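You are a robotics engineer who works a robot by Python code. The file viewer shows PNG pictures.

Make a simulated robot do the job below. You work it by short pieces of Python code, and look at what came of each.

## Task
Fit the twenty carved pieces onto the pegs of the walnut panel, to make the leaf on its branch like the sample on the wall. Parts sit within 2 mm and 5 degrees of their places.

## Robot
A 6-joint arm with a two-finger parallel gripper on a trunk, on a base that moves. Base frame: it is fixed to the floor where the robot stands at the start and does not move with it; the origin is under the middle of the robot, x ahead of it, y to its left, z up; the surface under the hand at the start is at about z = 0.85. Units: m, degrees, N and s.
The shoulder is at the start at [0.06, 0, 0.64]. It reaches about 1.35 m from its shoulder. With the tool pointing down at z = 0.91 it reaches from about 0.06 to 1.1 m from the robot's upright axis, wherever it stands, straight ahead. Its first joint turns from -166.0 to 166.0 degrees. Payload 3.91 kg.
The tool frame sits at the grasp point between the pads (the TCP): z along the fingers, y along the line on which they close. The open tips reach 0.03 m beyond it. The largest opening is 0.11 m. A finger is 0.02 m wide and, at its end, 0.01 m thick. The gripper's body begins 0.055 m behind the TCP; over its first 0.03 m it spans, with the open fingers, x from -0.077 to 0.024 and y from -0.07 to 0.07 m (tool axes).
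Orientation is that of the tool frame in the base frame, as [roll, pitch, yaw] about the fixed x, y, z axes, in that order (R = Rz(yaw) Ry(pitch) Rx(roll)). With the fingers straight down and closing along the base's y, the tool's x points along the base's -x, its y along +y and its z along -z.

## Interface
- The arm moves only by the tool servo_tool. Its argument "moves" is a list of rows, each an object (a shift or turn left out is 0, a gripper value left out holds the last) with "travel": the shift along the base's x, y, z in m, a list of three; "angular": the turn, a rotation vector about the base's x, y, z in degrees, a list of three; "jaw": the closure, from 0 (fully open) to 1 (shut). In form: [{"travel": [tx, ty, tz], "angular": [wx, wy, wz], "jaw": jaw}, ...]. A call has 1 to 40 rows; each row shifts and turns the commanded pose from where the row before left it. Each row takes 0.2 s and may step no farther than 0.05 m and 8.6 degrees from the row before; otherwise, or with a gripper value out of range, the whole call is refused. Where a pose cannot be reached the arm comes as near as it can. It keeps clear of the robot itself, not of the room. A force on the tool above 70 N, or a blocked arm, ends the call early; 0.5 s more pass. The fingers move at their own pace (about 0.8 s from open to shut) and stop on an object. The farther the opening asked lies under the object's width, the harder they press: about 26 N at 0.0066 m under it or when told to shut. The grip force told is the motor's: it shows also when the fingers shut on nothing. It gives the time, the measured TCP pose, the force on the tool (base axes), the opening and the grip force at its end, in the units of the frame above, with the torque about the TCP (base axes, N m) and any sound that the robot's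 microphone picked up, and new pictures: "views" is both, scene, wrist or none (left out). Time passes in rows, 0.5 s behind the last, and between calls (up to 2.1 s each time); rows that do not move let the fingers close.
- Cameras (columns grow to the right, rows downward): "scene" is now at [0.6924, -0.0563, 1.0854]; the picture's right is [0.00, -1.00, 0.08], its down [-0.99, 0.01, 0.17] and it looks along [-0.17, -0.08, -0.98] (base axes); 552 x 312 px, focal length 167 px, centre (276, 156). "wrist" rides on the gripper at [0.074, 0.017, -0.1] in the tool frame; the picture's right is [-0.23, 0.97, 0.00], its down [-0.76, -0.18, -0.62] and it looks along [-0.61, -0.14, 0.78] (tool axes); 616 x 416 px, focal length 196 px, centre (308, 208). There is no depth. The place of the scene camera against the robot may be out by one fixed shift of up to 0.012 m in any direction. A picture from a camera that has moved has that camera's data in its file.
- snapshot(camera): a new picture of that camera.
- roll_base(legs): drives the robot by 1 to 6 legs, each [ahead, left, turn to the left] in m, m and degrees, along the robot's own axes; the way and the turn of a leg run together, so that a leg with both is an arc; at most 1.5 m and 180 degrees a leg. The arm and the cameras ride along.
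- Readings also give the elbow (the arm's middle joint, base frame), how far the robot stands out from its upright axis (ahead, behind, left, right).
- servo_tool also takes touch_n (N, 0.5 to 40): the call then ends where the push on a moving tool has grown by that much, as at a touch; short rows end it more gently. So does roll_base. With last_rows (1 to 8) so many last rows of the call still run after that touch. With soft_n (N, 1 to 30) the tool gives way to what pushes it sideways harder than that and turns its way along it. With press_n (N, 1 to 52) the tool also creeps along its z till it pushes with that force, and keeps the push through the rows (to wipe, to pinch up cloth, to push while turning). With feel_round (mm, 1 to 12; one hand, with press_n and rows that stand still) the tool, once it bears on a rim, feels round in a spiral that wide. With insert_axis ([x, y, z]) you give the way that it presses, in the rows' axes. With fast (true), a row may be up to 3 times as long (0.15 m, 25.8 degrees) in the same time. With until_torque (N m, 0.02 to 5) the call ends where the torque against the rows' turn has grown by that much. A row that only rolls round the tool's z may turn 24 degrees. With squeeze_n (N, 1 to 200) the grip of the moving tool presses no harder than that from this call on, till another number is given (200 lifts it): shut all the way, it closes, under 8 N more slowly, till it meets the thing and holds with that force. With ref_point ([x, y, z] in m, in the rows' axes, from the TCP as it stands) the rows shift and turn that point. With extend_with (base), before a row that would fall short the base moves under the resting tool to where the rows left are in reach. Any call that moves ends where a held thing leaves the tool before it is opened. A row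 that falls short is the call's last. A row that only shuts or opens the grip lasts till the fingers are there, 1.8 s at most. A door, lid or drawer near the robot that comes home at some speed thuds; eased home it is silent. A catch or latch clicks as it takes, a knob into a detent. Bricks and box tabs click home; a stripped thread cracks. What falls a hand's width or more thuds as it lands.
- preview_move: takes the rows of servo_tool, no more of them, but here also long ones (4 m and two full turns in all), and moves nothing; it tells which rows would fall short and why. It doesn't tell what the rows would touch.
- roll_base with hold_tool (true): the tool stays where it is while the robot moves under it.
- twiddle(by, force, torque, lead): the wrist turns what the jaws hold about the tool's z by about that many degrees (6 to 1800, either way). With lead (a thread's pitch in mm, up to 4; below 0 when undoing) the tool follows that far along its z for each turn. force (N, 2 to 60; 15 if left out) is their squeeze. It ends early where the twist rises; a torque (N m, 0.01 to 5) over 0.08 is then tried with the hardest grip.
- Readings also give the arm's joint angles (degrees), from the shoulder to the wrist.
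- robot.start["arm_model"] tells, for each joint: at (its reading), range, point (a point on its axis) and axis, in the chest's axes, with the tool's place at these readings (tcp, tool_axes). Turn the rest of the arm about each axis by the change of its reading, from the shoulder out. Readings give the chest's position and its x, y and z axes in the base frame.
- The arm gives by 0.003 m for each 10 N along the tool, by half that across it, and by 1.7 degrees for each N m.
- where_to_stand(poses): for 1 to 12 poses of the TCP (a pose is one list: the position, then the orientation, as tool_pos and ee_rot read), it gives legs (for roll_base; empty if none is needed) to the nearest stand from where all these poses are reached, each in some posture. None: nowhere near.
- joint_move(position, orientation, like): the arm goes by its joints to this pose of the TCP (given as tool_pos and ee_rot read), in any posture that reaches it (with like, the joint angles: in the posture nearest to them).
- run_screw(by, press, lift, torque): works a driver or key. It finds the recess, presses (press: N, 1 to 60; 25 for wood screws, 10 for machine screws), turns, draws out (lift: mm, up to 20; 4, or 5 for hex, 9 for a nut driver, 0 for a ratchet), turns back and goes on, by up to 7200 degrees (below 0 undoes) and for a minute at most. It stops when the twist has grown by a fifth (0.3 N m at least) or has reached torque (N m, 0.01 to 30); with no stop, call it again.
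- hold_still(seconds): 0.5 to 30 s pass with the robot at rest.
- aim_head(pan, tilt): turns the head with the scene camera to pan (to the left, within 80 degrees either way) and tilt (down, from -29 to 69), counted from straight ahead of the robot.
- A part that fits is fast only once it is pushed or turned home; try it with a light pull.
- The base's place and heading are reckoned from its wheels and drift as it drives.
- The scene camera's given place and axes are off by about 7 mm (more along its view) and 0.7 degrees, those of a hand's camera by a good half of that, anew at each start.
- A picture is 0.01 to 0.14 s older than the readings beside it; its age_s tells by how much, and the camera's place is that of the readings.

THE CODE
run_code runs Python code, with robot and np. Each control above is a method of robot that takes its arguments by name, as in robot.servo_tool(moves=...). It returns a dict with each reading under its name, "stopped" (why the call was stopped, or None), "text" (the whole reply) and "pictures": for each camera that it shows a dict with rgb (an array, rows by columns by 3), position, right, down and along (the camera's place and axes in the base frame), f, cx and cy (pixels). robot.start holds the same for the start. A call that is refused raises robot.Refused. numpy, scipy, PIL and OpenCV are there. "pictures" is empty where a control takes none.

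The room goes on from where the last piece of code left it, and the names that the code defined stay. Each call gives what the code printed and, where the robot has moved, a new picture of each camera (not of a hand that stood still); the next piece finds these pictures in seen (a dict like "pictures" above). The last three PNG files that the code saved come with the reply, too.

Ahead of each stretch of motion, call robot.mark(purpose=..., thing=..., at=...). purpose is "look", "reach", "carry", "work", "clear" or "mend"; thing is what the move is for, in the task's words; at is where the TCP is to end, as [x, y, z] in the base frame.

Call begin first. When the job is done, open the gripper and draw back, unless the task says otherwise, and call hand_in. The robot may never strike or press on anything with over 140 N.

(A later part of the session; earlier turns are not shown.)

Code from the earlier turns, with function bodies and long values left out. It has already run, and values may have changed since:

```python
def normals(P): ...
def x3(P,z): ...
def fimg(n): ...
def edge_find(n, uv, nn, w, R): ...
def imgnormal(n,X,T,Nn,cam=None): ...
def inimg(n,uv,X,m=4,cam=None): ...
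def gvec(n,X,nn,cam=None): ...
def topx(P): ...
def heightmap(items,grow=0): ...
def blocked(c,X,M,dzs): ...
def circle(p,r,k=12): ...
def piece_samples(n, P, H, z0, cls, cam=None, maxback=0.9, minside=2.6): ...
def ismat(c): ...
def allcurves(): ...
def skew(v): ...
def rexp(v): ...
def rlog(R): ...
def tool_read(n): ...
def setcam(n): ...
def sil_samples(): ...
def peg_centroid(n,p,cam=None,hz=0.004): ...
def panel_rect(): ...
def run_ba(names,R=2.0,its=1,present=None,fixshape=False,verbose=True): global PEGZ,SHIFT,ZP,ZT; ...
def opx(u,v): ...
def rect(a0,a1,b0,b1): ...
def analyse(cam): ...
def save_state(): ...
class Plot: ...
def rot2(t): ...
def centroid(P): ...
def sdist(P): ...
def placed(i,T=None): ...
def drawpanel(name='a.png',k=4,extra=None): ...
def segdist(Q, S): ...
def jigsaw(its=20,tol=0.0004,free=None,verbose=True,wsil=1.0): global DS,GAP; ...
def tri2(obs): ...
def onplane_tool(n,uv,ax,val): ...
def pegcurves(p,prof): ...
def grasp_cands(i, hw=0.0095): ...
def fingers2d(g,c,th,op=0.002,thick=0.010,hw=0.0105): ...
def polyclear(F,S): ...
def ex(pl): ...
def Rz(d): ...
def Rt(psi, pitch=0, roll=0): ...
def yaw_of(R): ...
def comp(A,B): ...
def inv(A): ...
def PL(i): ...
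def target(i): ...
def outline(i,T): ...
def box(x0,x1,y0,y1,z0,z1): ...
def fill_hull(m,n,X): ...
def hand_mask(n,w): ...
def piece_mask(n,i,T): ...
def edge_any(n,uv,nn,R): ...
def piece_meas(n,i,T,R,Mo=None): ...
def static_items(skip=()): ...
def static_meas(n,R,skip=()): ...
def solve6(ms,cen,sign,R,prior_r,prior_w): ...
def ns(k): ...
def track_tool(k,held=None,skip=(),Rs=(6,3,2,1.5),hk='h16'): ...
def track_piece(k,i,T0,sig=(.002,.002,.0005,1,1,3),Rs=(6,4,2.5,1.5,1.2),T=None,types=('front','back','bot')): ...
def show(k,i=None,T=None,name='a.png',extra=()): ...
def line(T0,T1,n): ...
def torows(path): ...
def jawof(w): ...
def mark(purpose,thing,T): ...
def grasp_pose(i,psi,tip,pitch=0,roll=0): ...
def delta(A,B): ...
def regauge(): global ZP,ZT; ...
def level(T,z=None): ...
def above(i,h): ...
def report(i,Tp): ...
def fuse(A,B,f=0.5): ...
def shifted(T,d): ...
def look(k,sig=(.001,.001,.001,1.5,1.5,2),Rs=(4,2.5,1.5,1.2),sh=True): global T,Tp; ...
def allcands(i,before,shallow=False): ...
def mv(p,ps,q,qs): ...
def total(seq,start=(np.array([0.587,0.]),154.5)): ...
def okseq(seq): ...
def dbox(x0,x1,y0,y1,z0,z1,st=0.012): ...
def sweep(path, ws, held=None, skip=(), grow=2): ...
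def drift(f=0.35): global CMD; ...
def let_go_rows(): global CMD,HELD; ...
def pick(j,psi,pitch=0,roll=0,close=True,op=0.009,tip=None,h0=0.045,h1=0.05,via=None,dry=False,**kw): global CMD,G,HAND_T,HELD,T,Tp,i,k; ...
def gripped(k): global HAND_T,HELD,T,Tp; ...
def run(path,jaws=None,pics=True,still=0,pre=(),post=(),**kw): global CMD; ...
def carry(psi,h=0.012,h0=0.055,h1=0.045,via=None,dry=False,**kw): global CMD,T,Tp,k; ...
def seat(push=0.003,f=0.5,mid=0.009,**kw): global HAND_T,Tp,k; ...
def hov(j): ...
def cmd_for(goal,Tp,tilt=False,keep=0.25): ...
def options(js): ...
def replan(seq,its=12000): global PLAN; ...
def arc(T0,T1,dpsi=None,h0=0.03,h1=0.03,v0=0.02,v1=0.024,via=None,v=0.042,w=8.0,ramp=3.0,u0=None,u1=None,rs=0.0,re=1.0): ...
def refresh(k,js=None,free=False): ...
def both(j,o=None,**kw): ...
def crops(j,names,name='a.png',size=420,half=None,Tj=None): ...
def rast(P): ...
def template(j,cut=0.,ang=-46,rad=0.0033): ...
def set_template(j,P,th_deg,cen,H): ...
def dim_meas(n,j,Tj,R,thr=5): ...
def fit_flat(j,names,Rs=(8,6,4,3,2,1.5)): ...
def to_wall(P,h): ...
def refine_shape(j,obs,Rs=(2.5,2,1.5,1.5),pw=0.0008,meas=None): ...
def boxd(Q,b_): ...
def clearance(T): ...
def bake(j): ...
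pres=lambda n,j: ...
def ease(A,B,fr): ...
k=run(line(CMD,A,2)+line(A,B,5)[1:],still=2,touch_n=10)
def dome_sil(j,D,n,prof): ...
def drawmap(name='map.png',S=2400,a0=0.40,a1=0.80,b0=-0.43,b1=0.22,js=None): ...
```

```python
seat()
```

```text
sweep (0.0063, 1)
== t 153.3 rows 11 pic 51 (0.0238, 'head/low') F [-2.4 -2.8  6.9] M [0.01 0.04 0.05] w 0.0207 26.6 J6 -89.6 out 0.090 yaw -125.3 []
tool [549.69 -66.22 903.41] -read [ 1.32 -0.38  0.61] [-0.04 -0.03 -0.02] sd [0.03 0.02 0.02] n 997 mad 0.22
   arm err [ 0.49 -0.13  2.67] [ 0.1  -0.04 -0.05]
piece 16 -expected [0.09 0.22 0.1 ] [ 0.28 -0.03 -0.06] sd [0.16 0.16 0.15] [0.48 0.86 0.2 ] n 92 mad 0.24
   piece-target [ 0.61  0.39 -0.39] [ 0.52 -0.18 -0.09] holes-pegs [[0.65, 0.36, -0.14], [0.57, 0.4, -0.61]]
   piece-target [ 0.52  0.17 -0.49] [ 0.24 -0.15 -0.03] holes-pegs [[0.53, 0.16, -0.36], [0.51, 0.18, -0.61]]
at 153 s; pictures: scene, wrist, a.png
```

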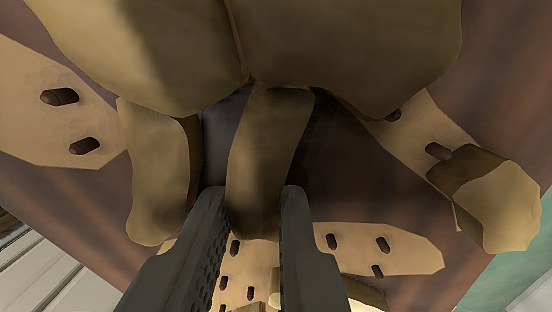

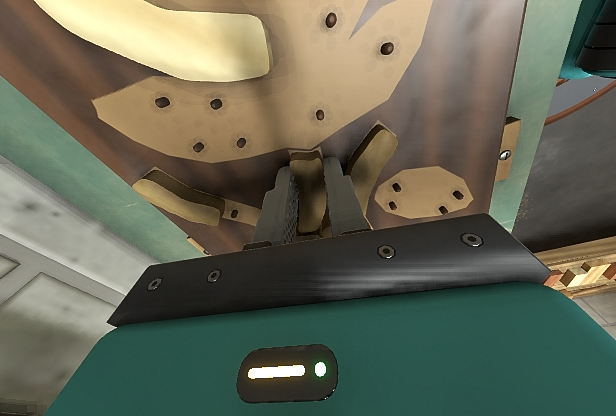

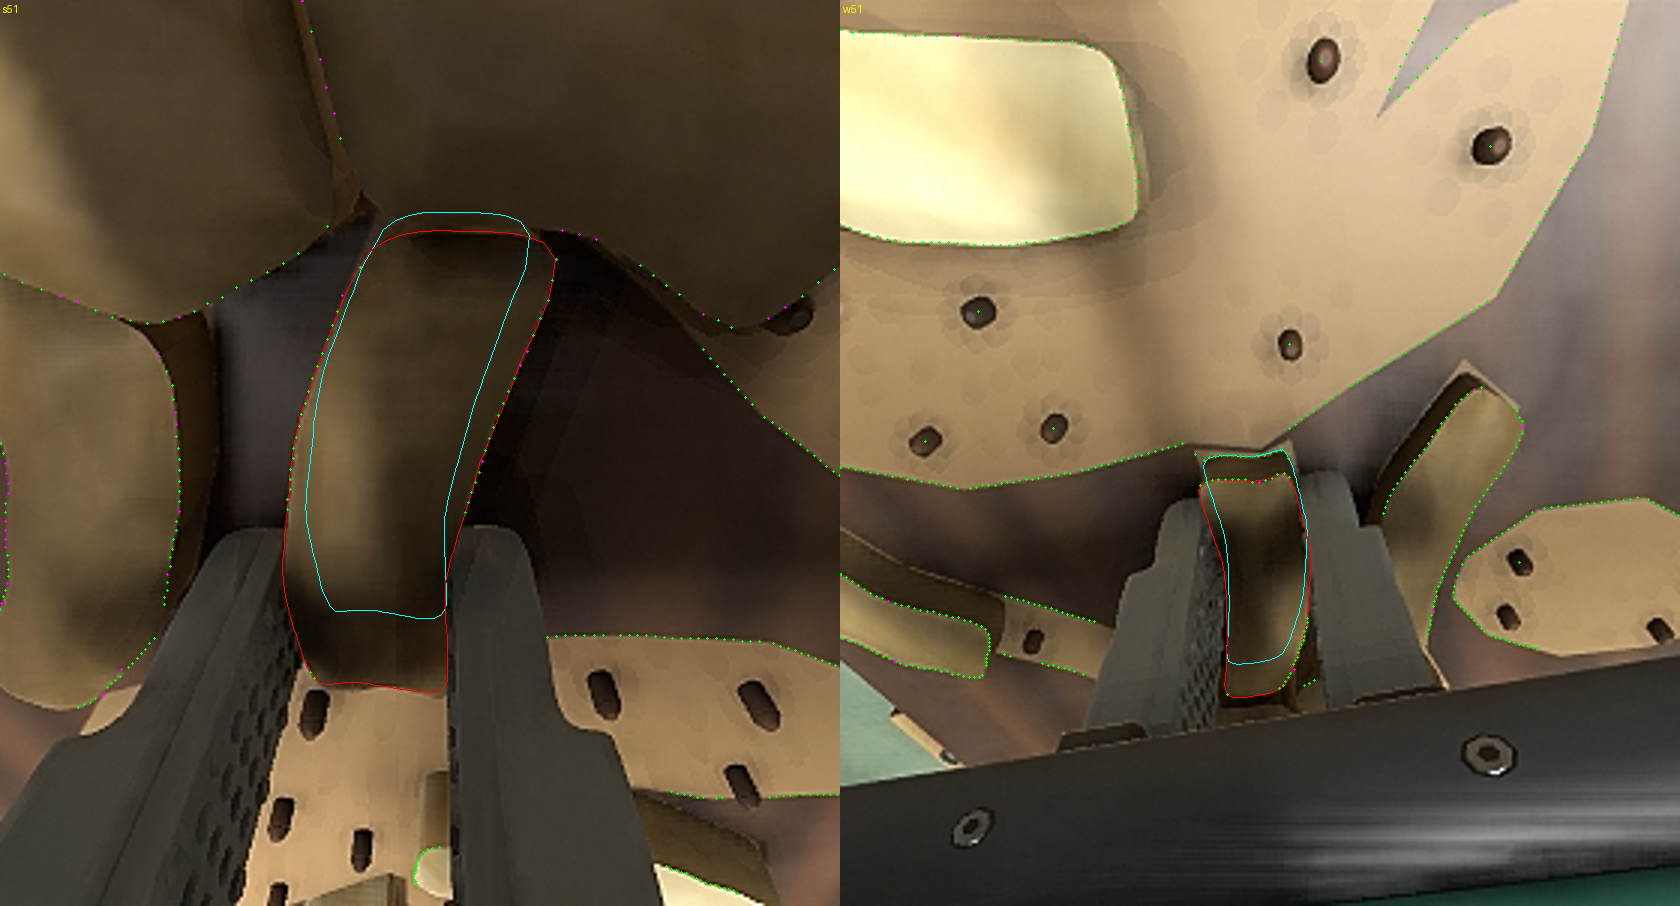

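```python
both(8)
```

```text
sweep {'finger': (0.0055, 17), 'piece': (1,)} rows 18 (0.0268, 'head/low')
== t 159.7 rows 21 pic 52 (0.0268, 'head/low') F [-0.1 -0.1  0. ] M [0.02 0.03 0.02] w 0.0207 25.8 J6 39.7 out 0.111 yaw 155.7 []
tool [534.71 424.05 885.65] -read [-0.79 -0.6  -0.15] [-0.05  0.   -0.07] sd [0.08 0.05 0.07] n 517 mad 0.18
   arm err [ 0.1  -0.22  0.3 ] [-0.05  0.2   0.03] width 0.0207 0.0213
piece 8 -expected [ 0.14 -0.1   0.79] [-0.17  0.13  0.06] sd [0.08 0.09 0.07] [0.5  0.14 0.1 ] n 142 mad 0.19
piece 8 -expected [0.13 0.14 0.25] [0.   0.03 0.1 ] sd [0.1  0.06 0.08] [0.19 0.16 0.11] n 140 mad 0.34
   tips over its bottom 5.55
sweep {'finger': (0.0056, 0), 'piece': (0.0105, 1)} rows 23 (0.0275, 'head/low')
== t 165.1 rows 24 pic 53 (0.0275, 'head/low') F [ 0.6 -0.1 -0.2] M [-0.03  0.01 -0.04] w 0.0207 25.8 J6 -151.9 out 0.060 yaw -55.6 []
tool [480.47   3.52 915.58] -read [-0.61 -0.8  -0.42] [-0.18 -0.02  0.03] sd [0.03 0.02 0.02] n 1445 mad 0.17
   arm err [ 0.25 -1.31 -0.57] [ 0.28  0.25 -0.13]
piece 8 -expected [0.   0.19 0.64] [ 0.06 -0.06 -0.04] sd [0.09 0.09 0.09] [0.45 0.33 0.1 ] n 131 mad 0.18
   piece-target [ 0.09 -0.94 12.57] [ 0.34  0.19 -0.17] holes-pegs [[0.05, -1.0, 12.43], [0.12, -0.88, 12.7]]
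   piece-target [ 0.09 -1.13 11.93] [ 0.28  0.25 -0.13] holes-pegs [[0.06, -1.18, 11.78], [0.11, -1.09, 12.06]]
   set pieces
     17:[0.06, 0.03, -0.3] [0.0, -0.0, 0.1] sd0.07 mad0.23
     15:[0.08, -0.35, -0.3] [0.0, -0.0, 0.5] sd0.06 mad0.16
     14:[-0.06, 0.41, -0.31] [-0.0, -0.0, -0.0] sd0.29 mad0.21
     10:[-0.25, -0.08, -0.3] [0.0, -0.0, -0.6] sd0.32 mad0.31
     12:[-0.47, -0.03, -0.29] [-0.0, -0.0, 0.2] sd0.06 mad0.36
     16:[0.59, 0.26, -0.3] [0.0, -0.0, 0.0] sd0.10 mad0.15
at 165 s; pictures: scene, wrist, b.png, a.png
```

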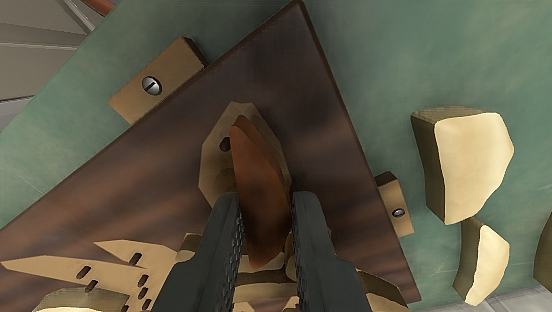

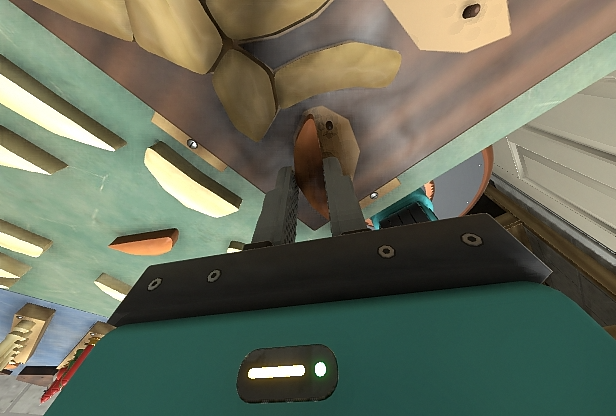

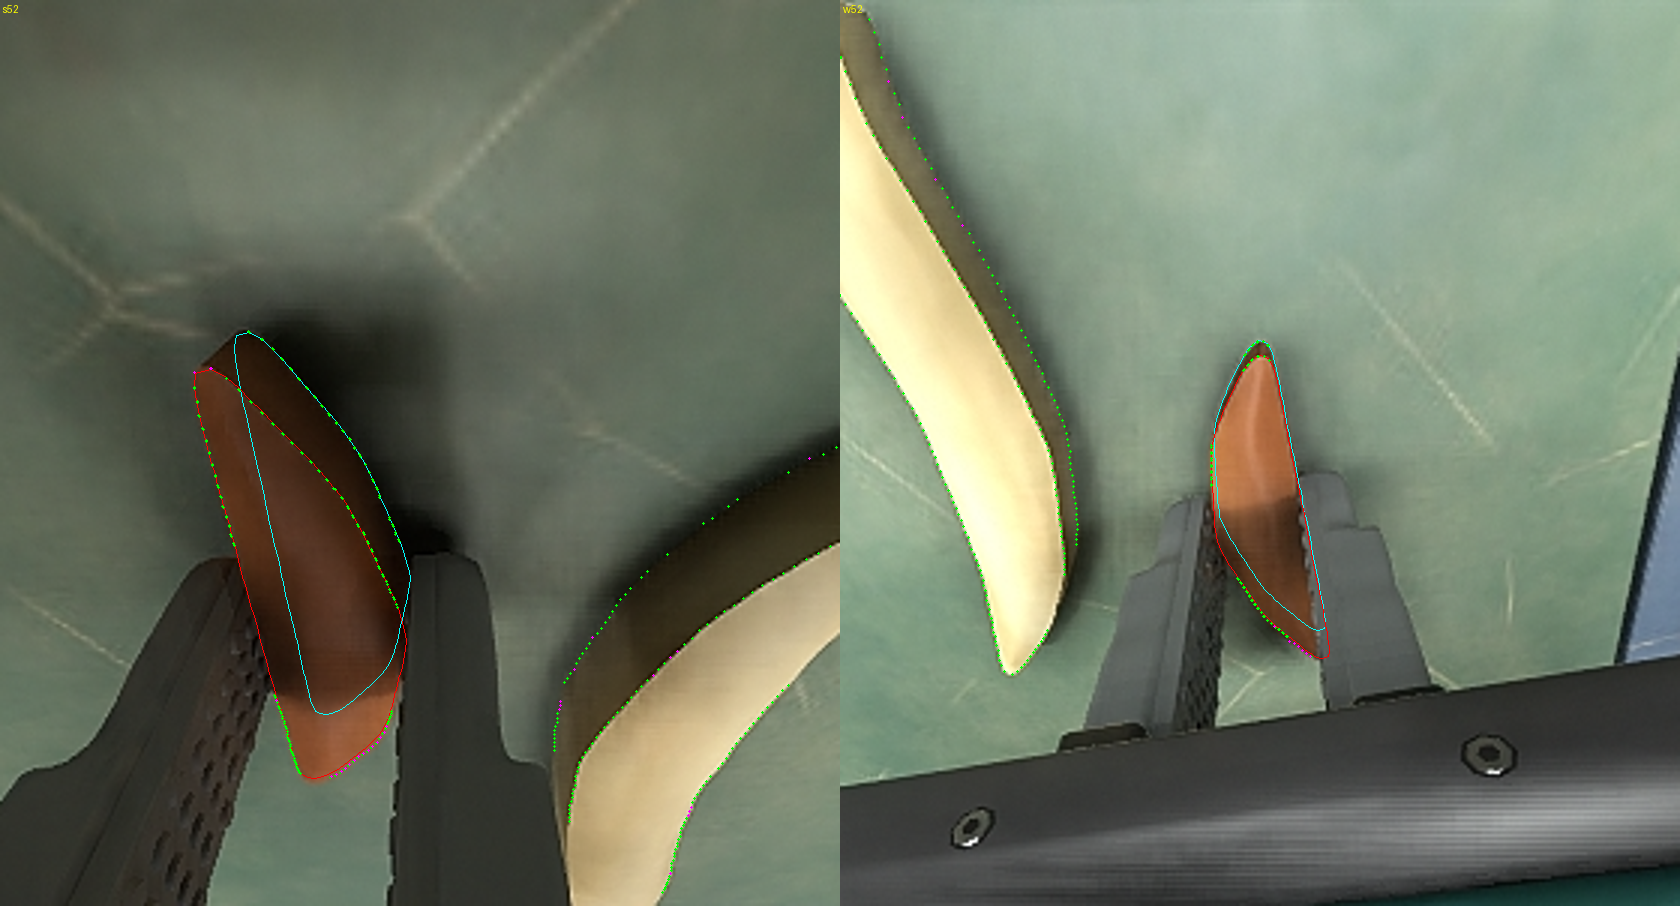

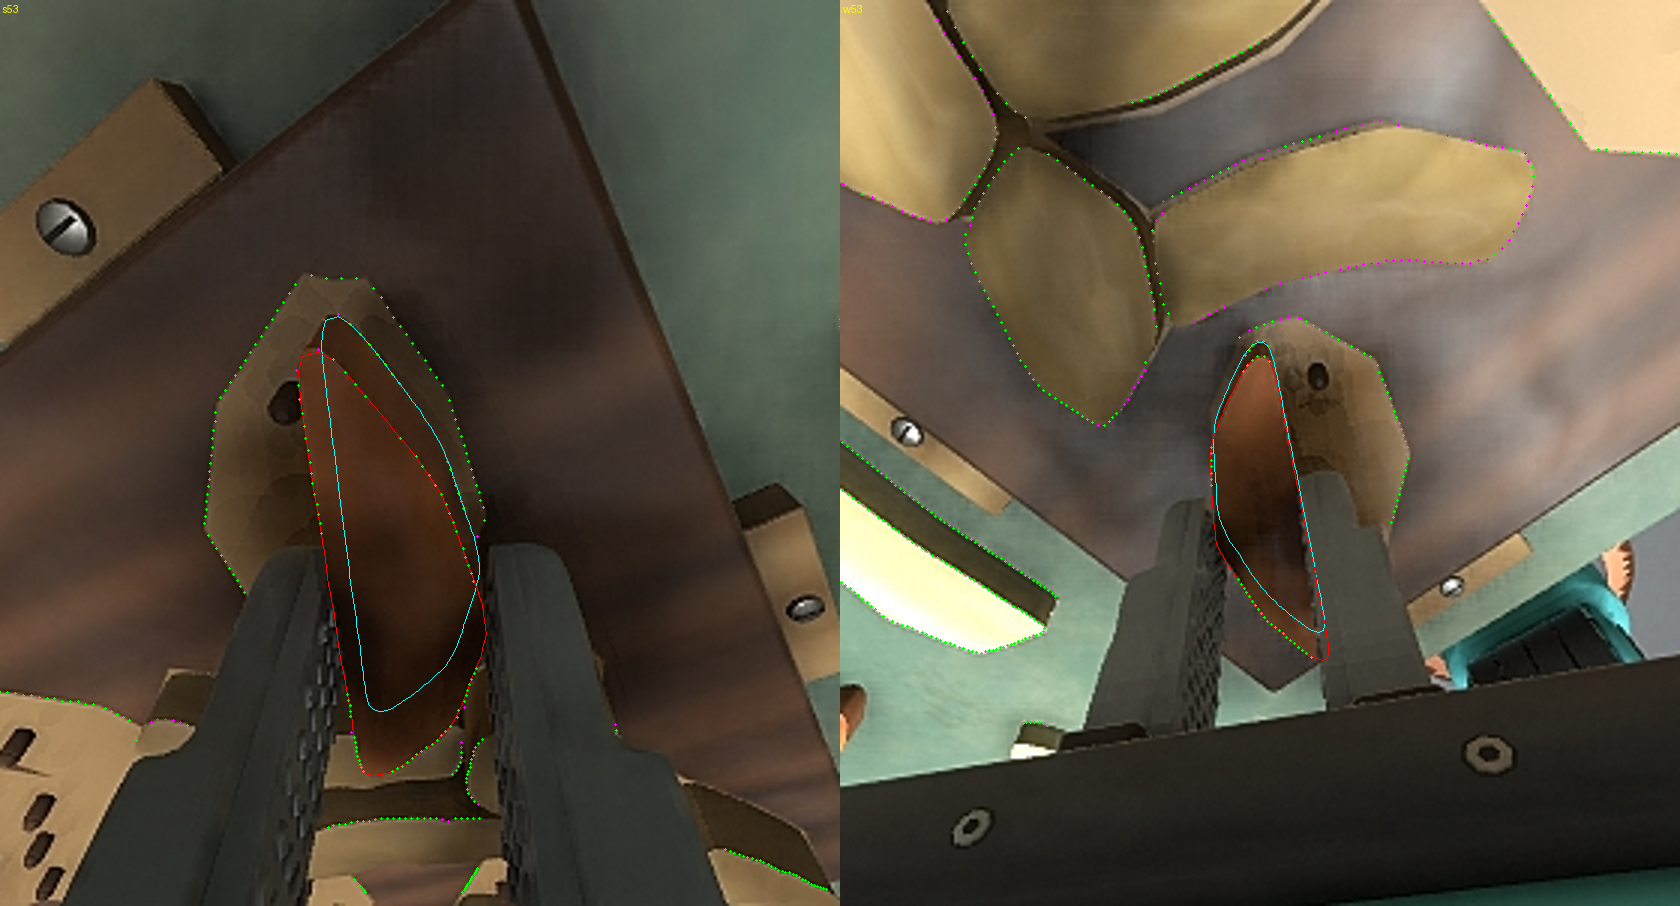

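```python
refresh(k,[12,16,15,17],free=True); seat()
```

```text
set pieces
     12:[-0.18, -0.22, 0.13] [-0.9, -1.5, 0.2] sd0.18 mad0.30
     16:[0.6, 0.25, -0.27] [0.1, -0.1, 0.1] sd0.12 mad0.14
     15:[0.11, -0.37, -0.0] [0.2, -0.4, 0.6] sd0.16 mad0.21
     17:[0.13, 0.08, -0.22] [0.3, -0.3, 0.2] sd0.55 mad0.17
sweep (0.0057, 1)
== t 167.1 rows 9 pic 54 (0.0233, 'head/low') F [-3.2  0.8  7.5] M [-0.07 -0.03 -0.03] w 0.0207 25.9 J6 -151.7 out 0.061 yaw -55.7 []
tool [480.54   4.68 902.7 ] -read [-0.54 -0.63 -0.7 ] [0.01 0.15 0.12] sd [0.02 0.02 0.02] n 1371 mad 0.17
   arm err [ 0.2  -0.09  2.57] [-0.06 -0.08 -0.19]
piece 8 -expected [0.   0.06 0.39] [-0.22 -0.09 -0.04] sd [0.09 0.1  0.09] [0.44 0.33 0.11] n 147 mad 0.20
   piece-target [ 0.23  0.12 -0.25] [-0.01  0.01 -0.2 ] holes-pegs [[0.18, 0.05, -0.25], [0.26, 0.18, -0.25]]
   piece-target [ 0.23  0.06 -0.64] [ 0.2   0.1  -0.17] holes-pegs [[0.19, 0.0, -0.72], [0.26, 0.11, -0.57]]
at 167 s; pictures: scene, wrist, a.png
```

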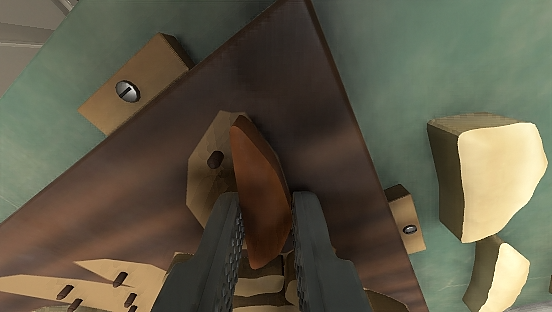

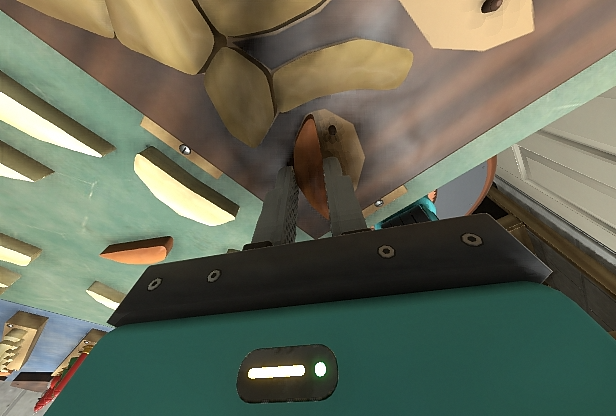

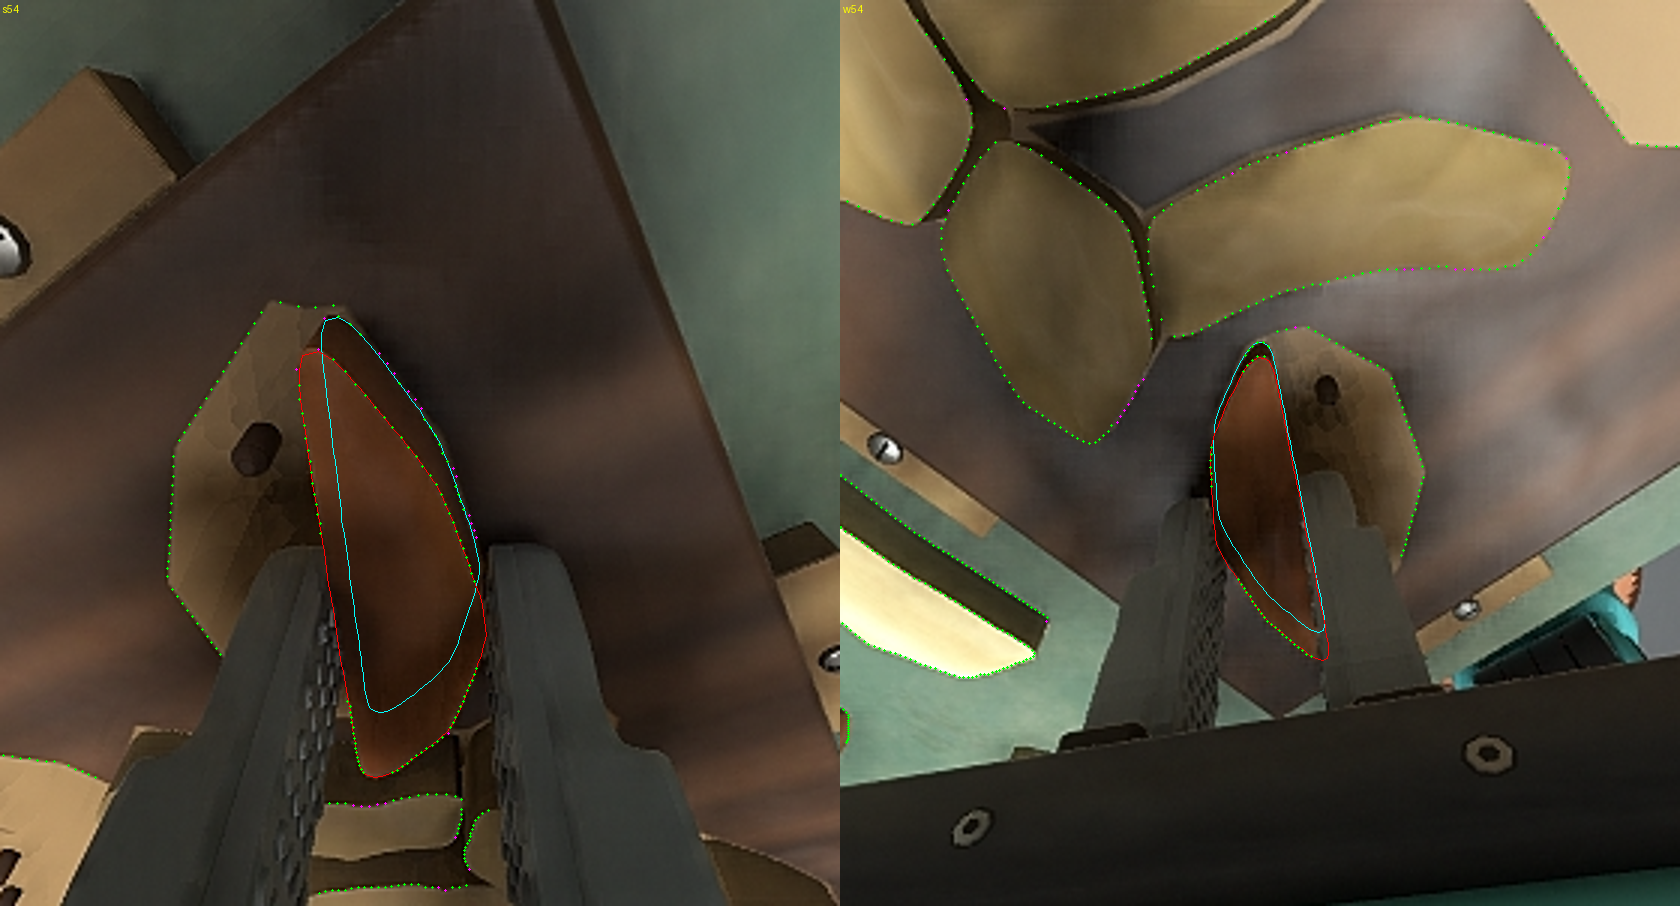

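```python
both(9)
```

```text
sweep {'finger': (0.0053, 0), 'piece': (1,)} rows 15 (0.0262, 'head/low')
== t 172.6 rows 18 pic 55 (0.0262, 'head/low') F [-0.1 -0.1 -0.2] M [ 0.03 -0.02  0.  ] w 0.0239 26.4 J6 -132.9 out 0.075 yaw -33.5 []
tool [501.   372.65 885.41] -read [-0.57  0.51  0.01] [ 0.01  0.   -0.06] sd [0.14 0.11 0.16] n 180 mad 0.14
   arm err [-0.06 -0.22  0.06] [-0.18  0.13 -0.16] width 0.0239 0.0247
piece 9 -expected [ 0.05 -0.59  0.7 ] [0.02 0.02 0.13] sd [0.03 0.05 0.06] [0.23 0.1  0.03] n 234 mad 0.21
piece 9 -expected [ 0.03 -0.63  0.36] [-0.04  0.07  0.2 ] sd [0.04 0.04 0.06] [0.15 0.11 0.04] n 233 mad 0.27
   tips over its bottom 5.2
sweep {'finger': (0.0055, 0), 'piece': (0.0106, 1)} rows 18 (0.0275, 'head/low')
== t 177.3 rows 19 pic 56 (0.0275, 'head/low') F [ 0.1  1.2 -0.1] M [-0.05 -0.   -0.01] w 0.0239 25.6 J6 -167.3 out 0.063 yaw -51.2 []
tool [ 606.68 -112.59  922.27] -read [-0.34  0.22  0.07] [ 0.   -0.03 -0.06] sd [0.04 0.03 0.03] n 1161 mad 0.19
   arm err [0.22 0.18 0.68] [ 0.3  -0.22 -0.03]
piece 9 -expected [0.08 0.02 0.33] [ 0.13 -0.06 -0.04] sd [0.05 0.06 0.06] [0.25 0.12 0.04] n 223 mad 0.21
   piece-target [ 0.44  0.39 19.25] [ 0.43 -0.28 -0.07] holes-pegs [[0.44, 0.37, 19.31], [0.45, 0.41, 19.24]]
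   piece-target [ 0.36  0.37 18.92] [ 0.3  -0.22 -0.03] holes-pegs [[0.36, 0.36, 18.96], [0.36, 0.38, 18.9]]
   set pieces
     17:[0.1, -0.03, -0.3] [0.0, 0.0, 0.3] sd0.07 mad0.46
     14:[-0.3, 0.51, -0.3] [-0.0, 0.0, -0.0] sd0.12 mad0.30
     4:[0.17, 0.27, -0.3] [0.0, 0.0, 0.2] sd0.04 mad0.20
     20:[0.21, -0.3, -0.29] [0.0, -0.0, 0.2] sd0.06 mad0.36
     7:[0.41, -0.28, -0.3] [-0.0, 0.0, -0.2] sd0.12 mad0.19
     10:[-0.1, 0.3, -0.29] [0.0, 0.0, -0.1] sd0.07 mad0.21
     16:[0.59, 0.14, -0.29] [0.0, -0.0, 0.1] sd0.07 mad0.26
at 177 s; pictures: scene, wrist, b.png, a.png
```

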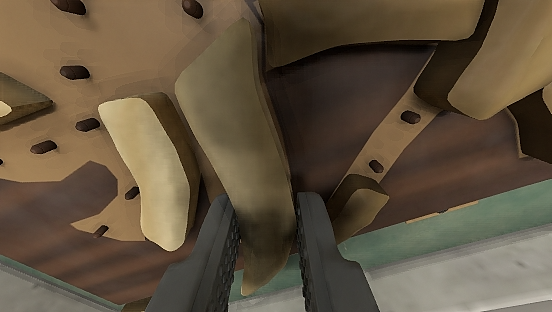

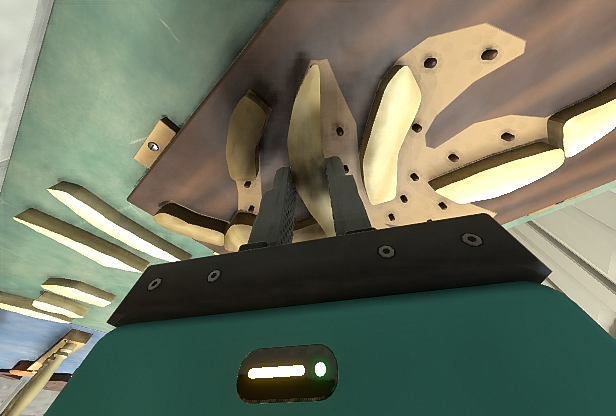

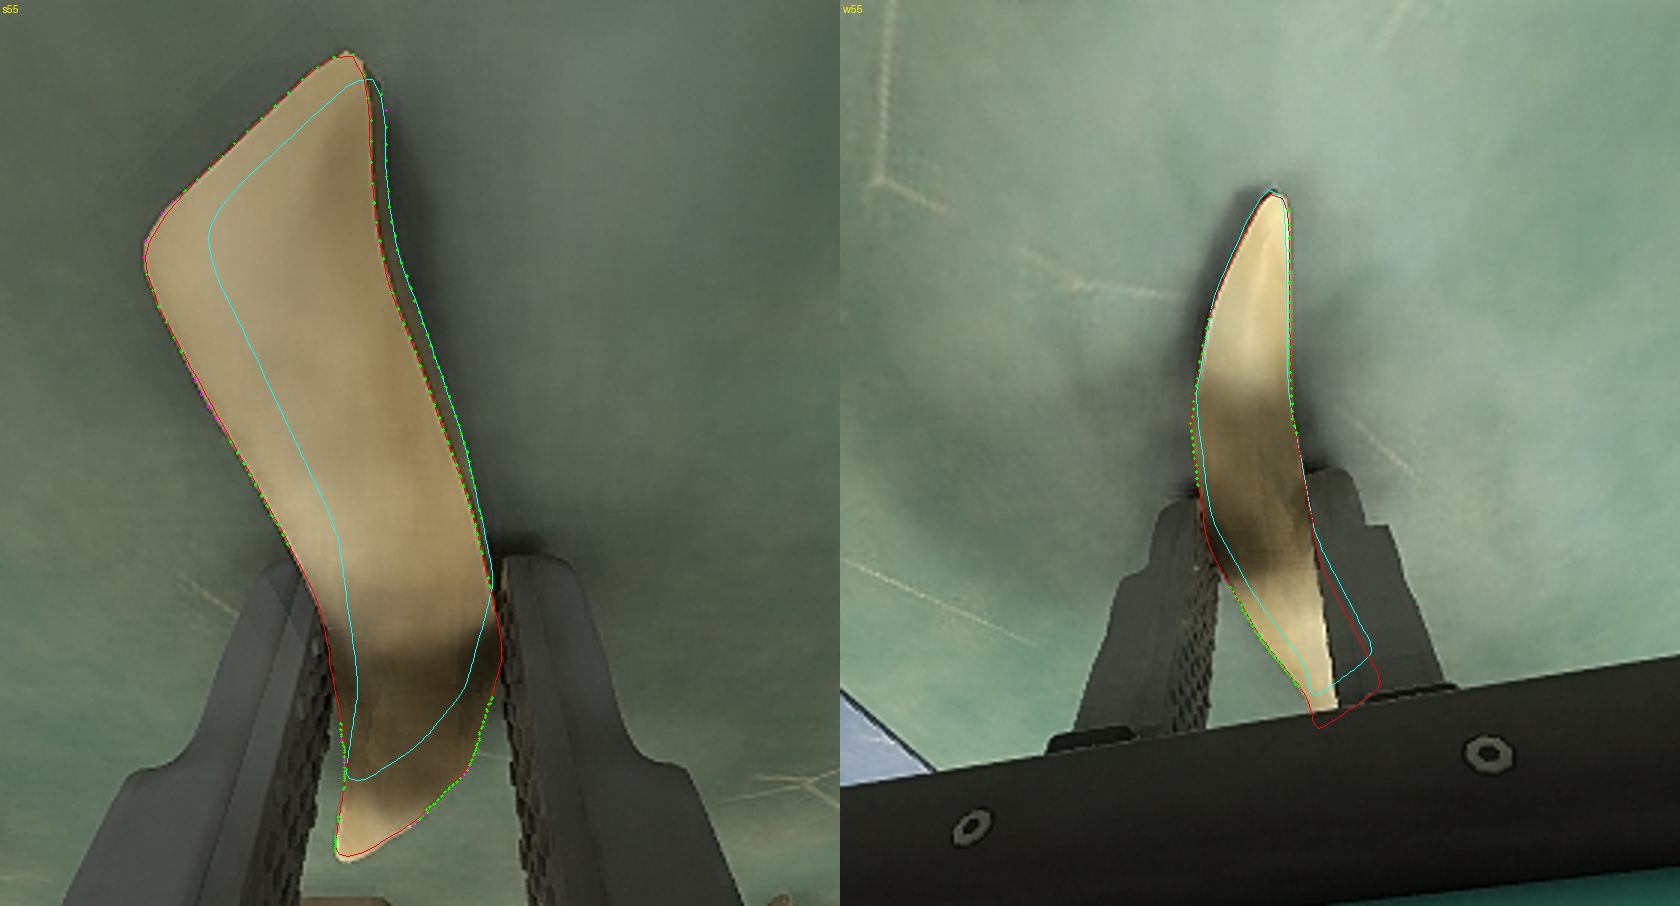

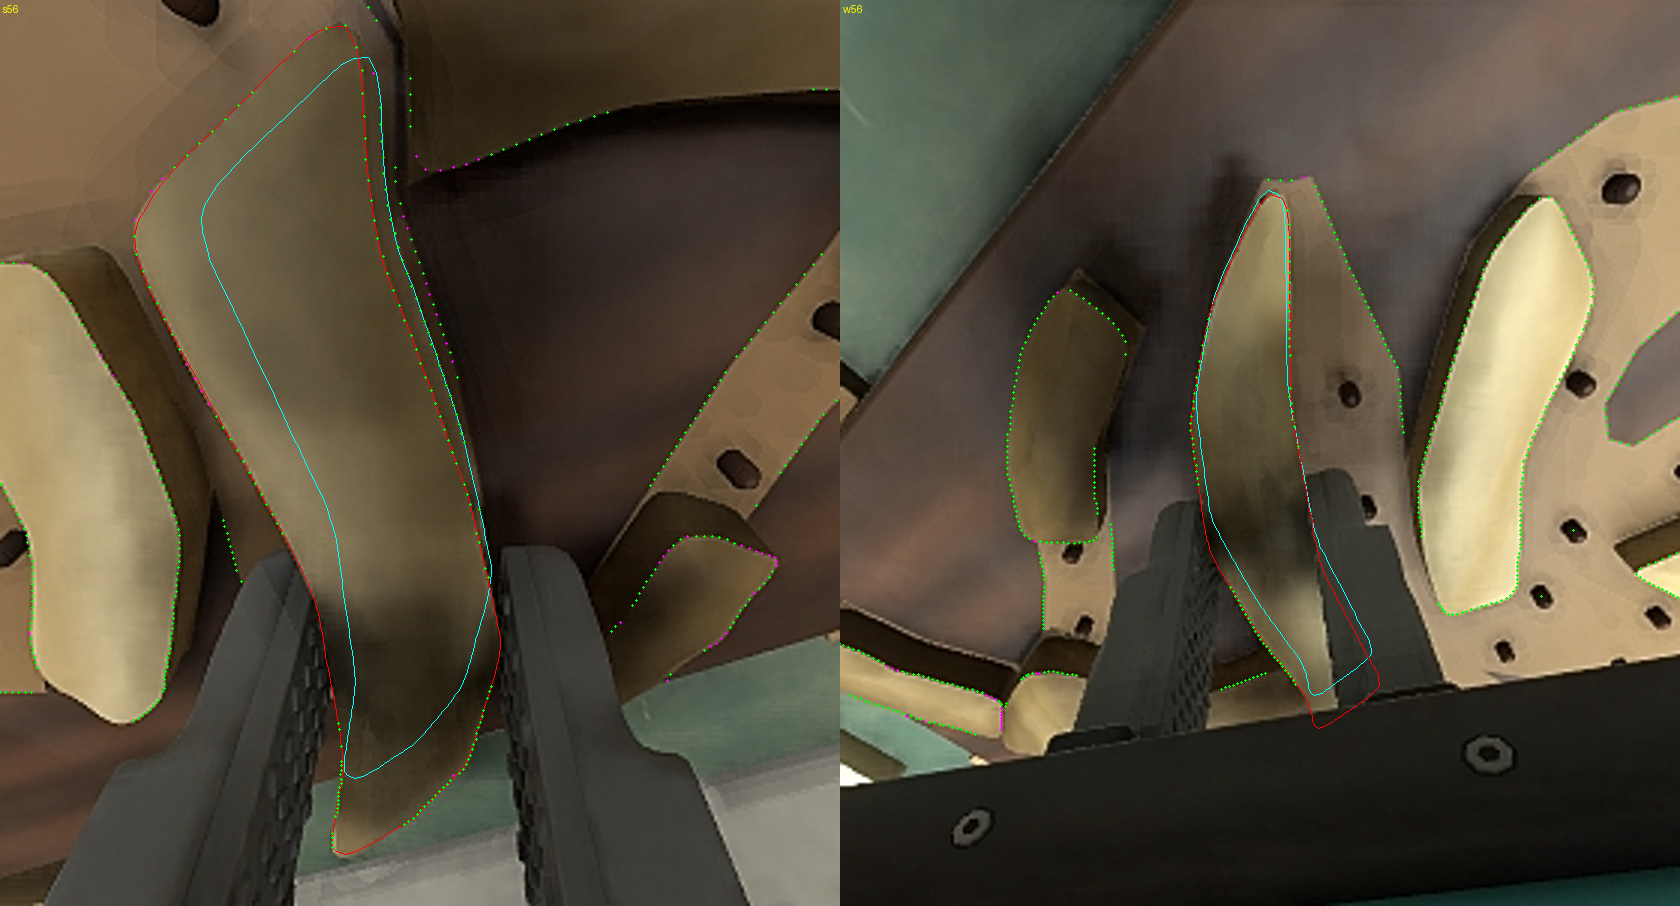

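```python
seat()
```

```text
sweep (0.0054, 1)
== t 179.4 rows 10 pic 57 (0.0228, 'head/low') F [1.  2.4 7. ] M [-0.05  0.09 -0.01] w 0.0239 26.5 J6 -167.4 out 0.065 yaw -51.2 []
tool [ 606.45 -113.57  902.68] -read [-0.19  1.07  0.88] [ 0.01  0.01 -0.06] sd [0.03 0.03 0.02] n 891 mad 0.17
   arm err [ 0.21 -0.57  2.91] [-0.03  0.05 -0.06]
piece 9 -expected [ 0.06 -0.01  0.22] [-0.05 -0.04 -0.03] sd [0.04 0.05 0.06] [0.23 0.11 0.03] n 235 mad 0.21
   piece-target [ 0.17 -0.65 -0.27] [ 0.24 -0.21 -0.08] holes-pegs [[0.17, -0.67, -0.23], [0.18, -0.63, -0.29]]
   piece-target [ 0.11 -0.64 -0.49] [ 0.29 -0.16 -0.05] holes-pegs [[0.11, -0.65, -0.46], [0.12, -0.63, -0.49]]
at 179 s; pictures: scene, wrist, a.png
```

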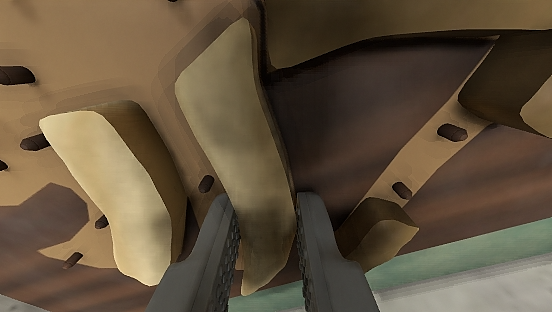

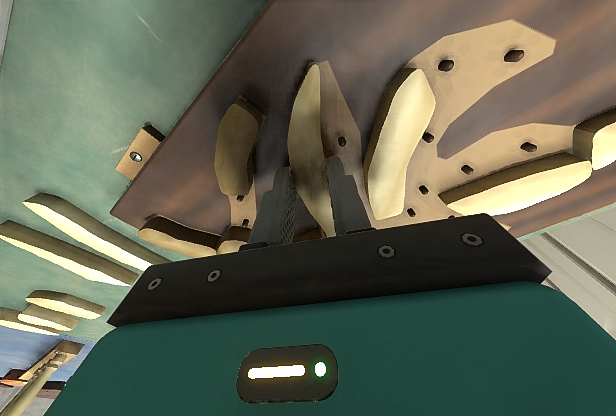

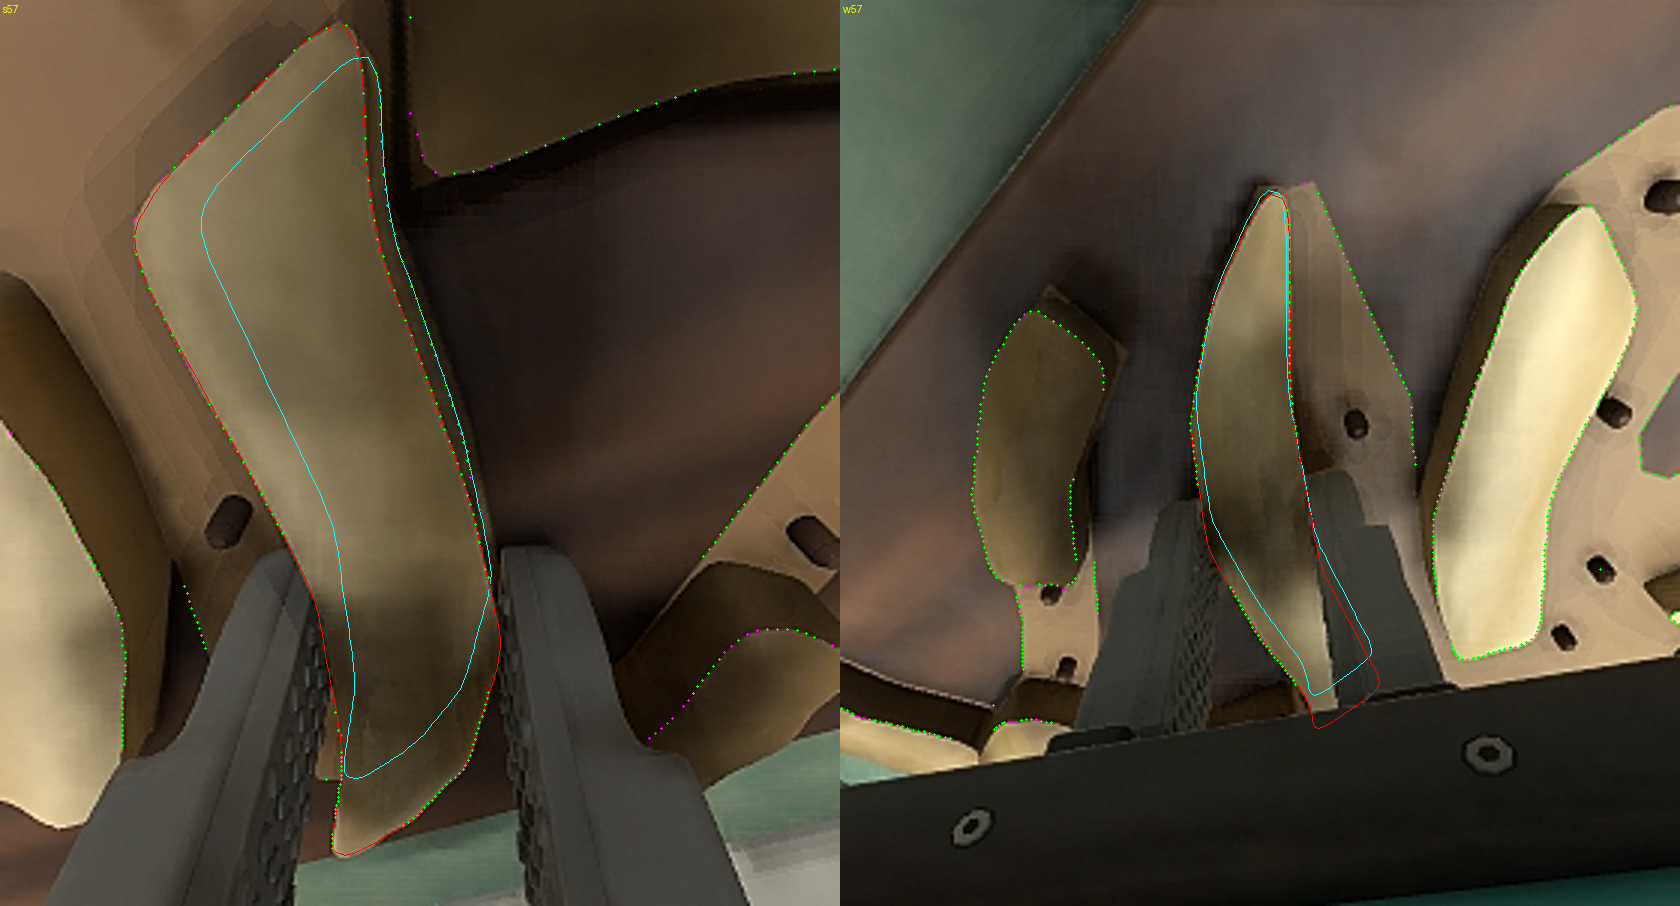

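```python
both(3)
```

```text
sweep {'finger': (0.0053, 0), 'piece': (1,)} rows 17 (0.0141, 'cam/back')
== t 185.8 rows 20 pic 58 (0.0141, 'cam/back') F [0.  0.1 0.2] M [-0.01  0.04  0.02] w 0.0358 25.6 J6 -158.3 out 0.089 yaw -20.3 []
tool [676.2  324.79 887.87] -read [ 0.66  0.67 -0.93] [ 0.   -0.04 -0.02] sd [0.03 0.04 0.01] n 981 mad 0.17
   arm err [ 1.2   0.25 -0.78] [-0.11  0.15  0.08] width 0.0358 0.0361
piece 3 -expected [0.34 0.37 0.05] [-0.09 -0.15  0.37] sd [0.04 0.06 0.06] [0.37 0.1  0.06] n 246 mad 0.17
piece 3 -expected [0.34 0.38 0.04] [-0.02 -0.12  0.37] sd [0.04 0.04 0.05] [0.18 0.09 0.06] n 246 mad 0.16
   tips over its bottom 7.98
sweep {'finger': (0.0085, 0), 'piece': (0.0109, 1)} rows 25 (0.0136, 'cam/back')
== t 191.2 rows 26 pic 59 (0.0136, 'cam/back') F [-0.2  0.2  0.9] M [-0.   -0.01  0.  ] w 0.0358 26.0 J6 -36.7 out 0.109 yaw 175.0 []
tool [ 492.76 -110.51  924.92] -read [ 0.68 -0.79 -0.18] [ 0.01 -0.06 -0.05] sd [0.03 0.03 0.02] n 1398 mad 0.17
   arm err [ 0.93 -0.68  0.44] [-0.21  0.05  0.24]
piece 3 -expected [ 0.01 -0.08 -0.04] [-0.2   0.02  0.  ] sd [0.05 0.05 0.08] [0.34 0.16 0.06] n 231 mad 0.16
   piece-target [ 0.89 -0.85 18.81] [-0.41  0.07  0.25] holes-pegs [[0.86, -0.75, 18.72], [0.93, -0.93, 18.89]]
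   piece-target [ 0.88 -0.76 18.84] [-0.21  0.05  0.24] holes-pegs [[0.85, -0.66, 18.8], [0.92, -0.85, 18.89]]
   set pieces
     15:[0.22, -0.3, -0.3] [0.0, -0.0, 0.4] sd0.15 mad0.31
     4:[0.18, 0.3, -0.3] [-0.0, -0.0, 0.3] sd0.06 mad0.19
     7:[0.5, -0.38, -0.3] [0.0, 0.0, 0.0] sd0.10 mad0.21
     10:[-0.04, 0.19, -0.3] [-0.0, 0.0, 0.1] sd0.07 mad0.22
     12:[-0.35, 0.13, -0.29] [0.0, -0.0, 0.2] sd0.06 mad0.43
     16:[0.54, 0.01, -0.3] [-0.0, 0.0, 0.0] sd0.06 mad0.21
     8:[0.24, 0.15, -0.3] [0.0, 0.0, -0.2] sd0.07 mad0.28
     9:[0.07, -0.63, -0.3] [0.0, 0.0, -0.1] sd0.13 mad0.27
at 191 s; pictures: scene, wrist, b.png, a.png
```

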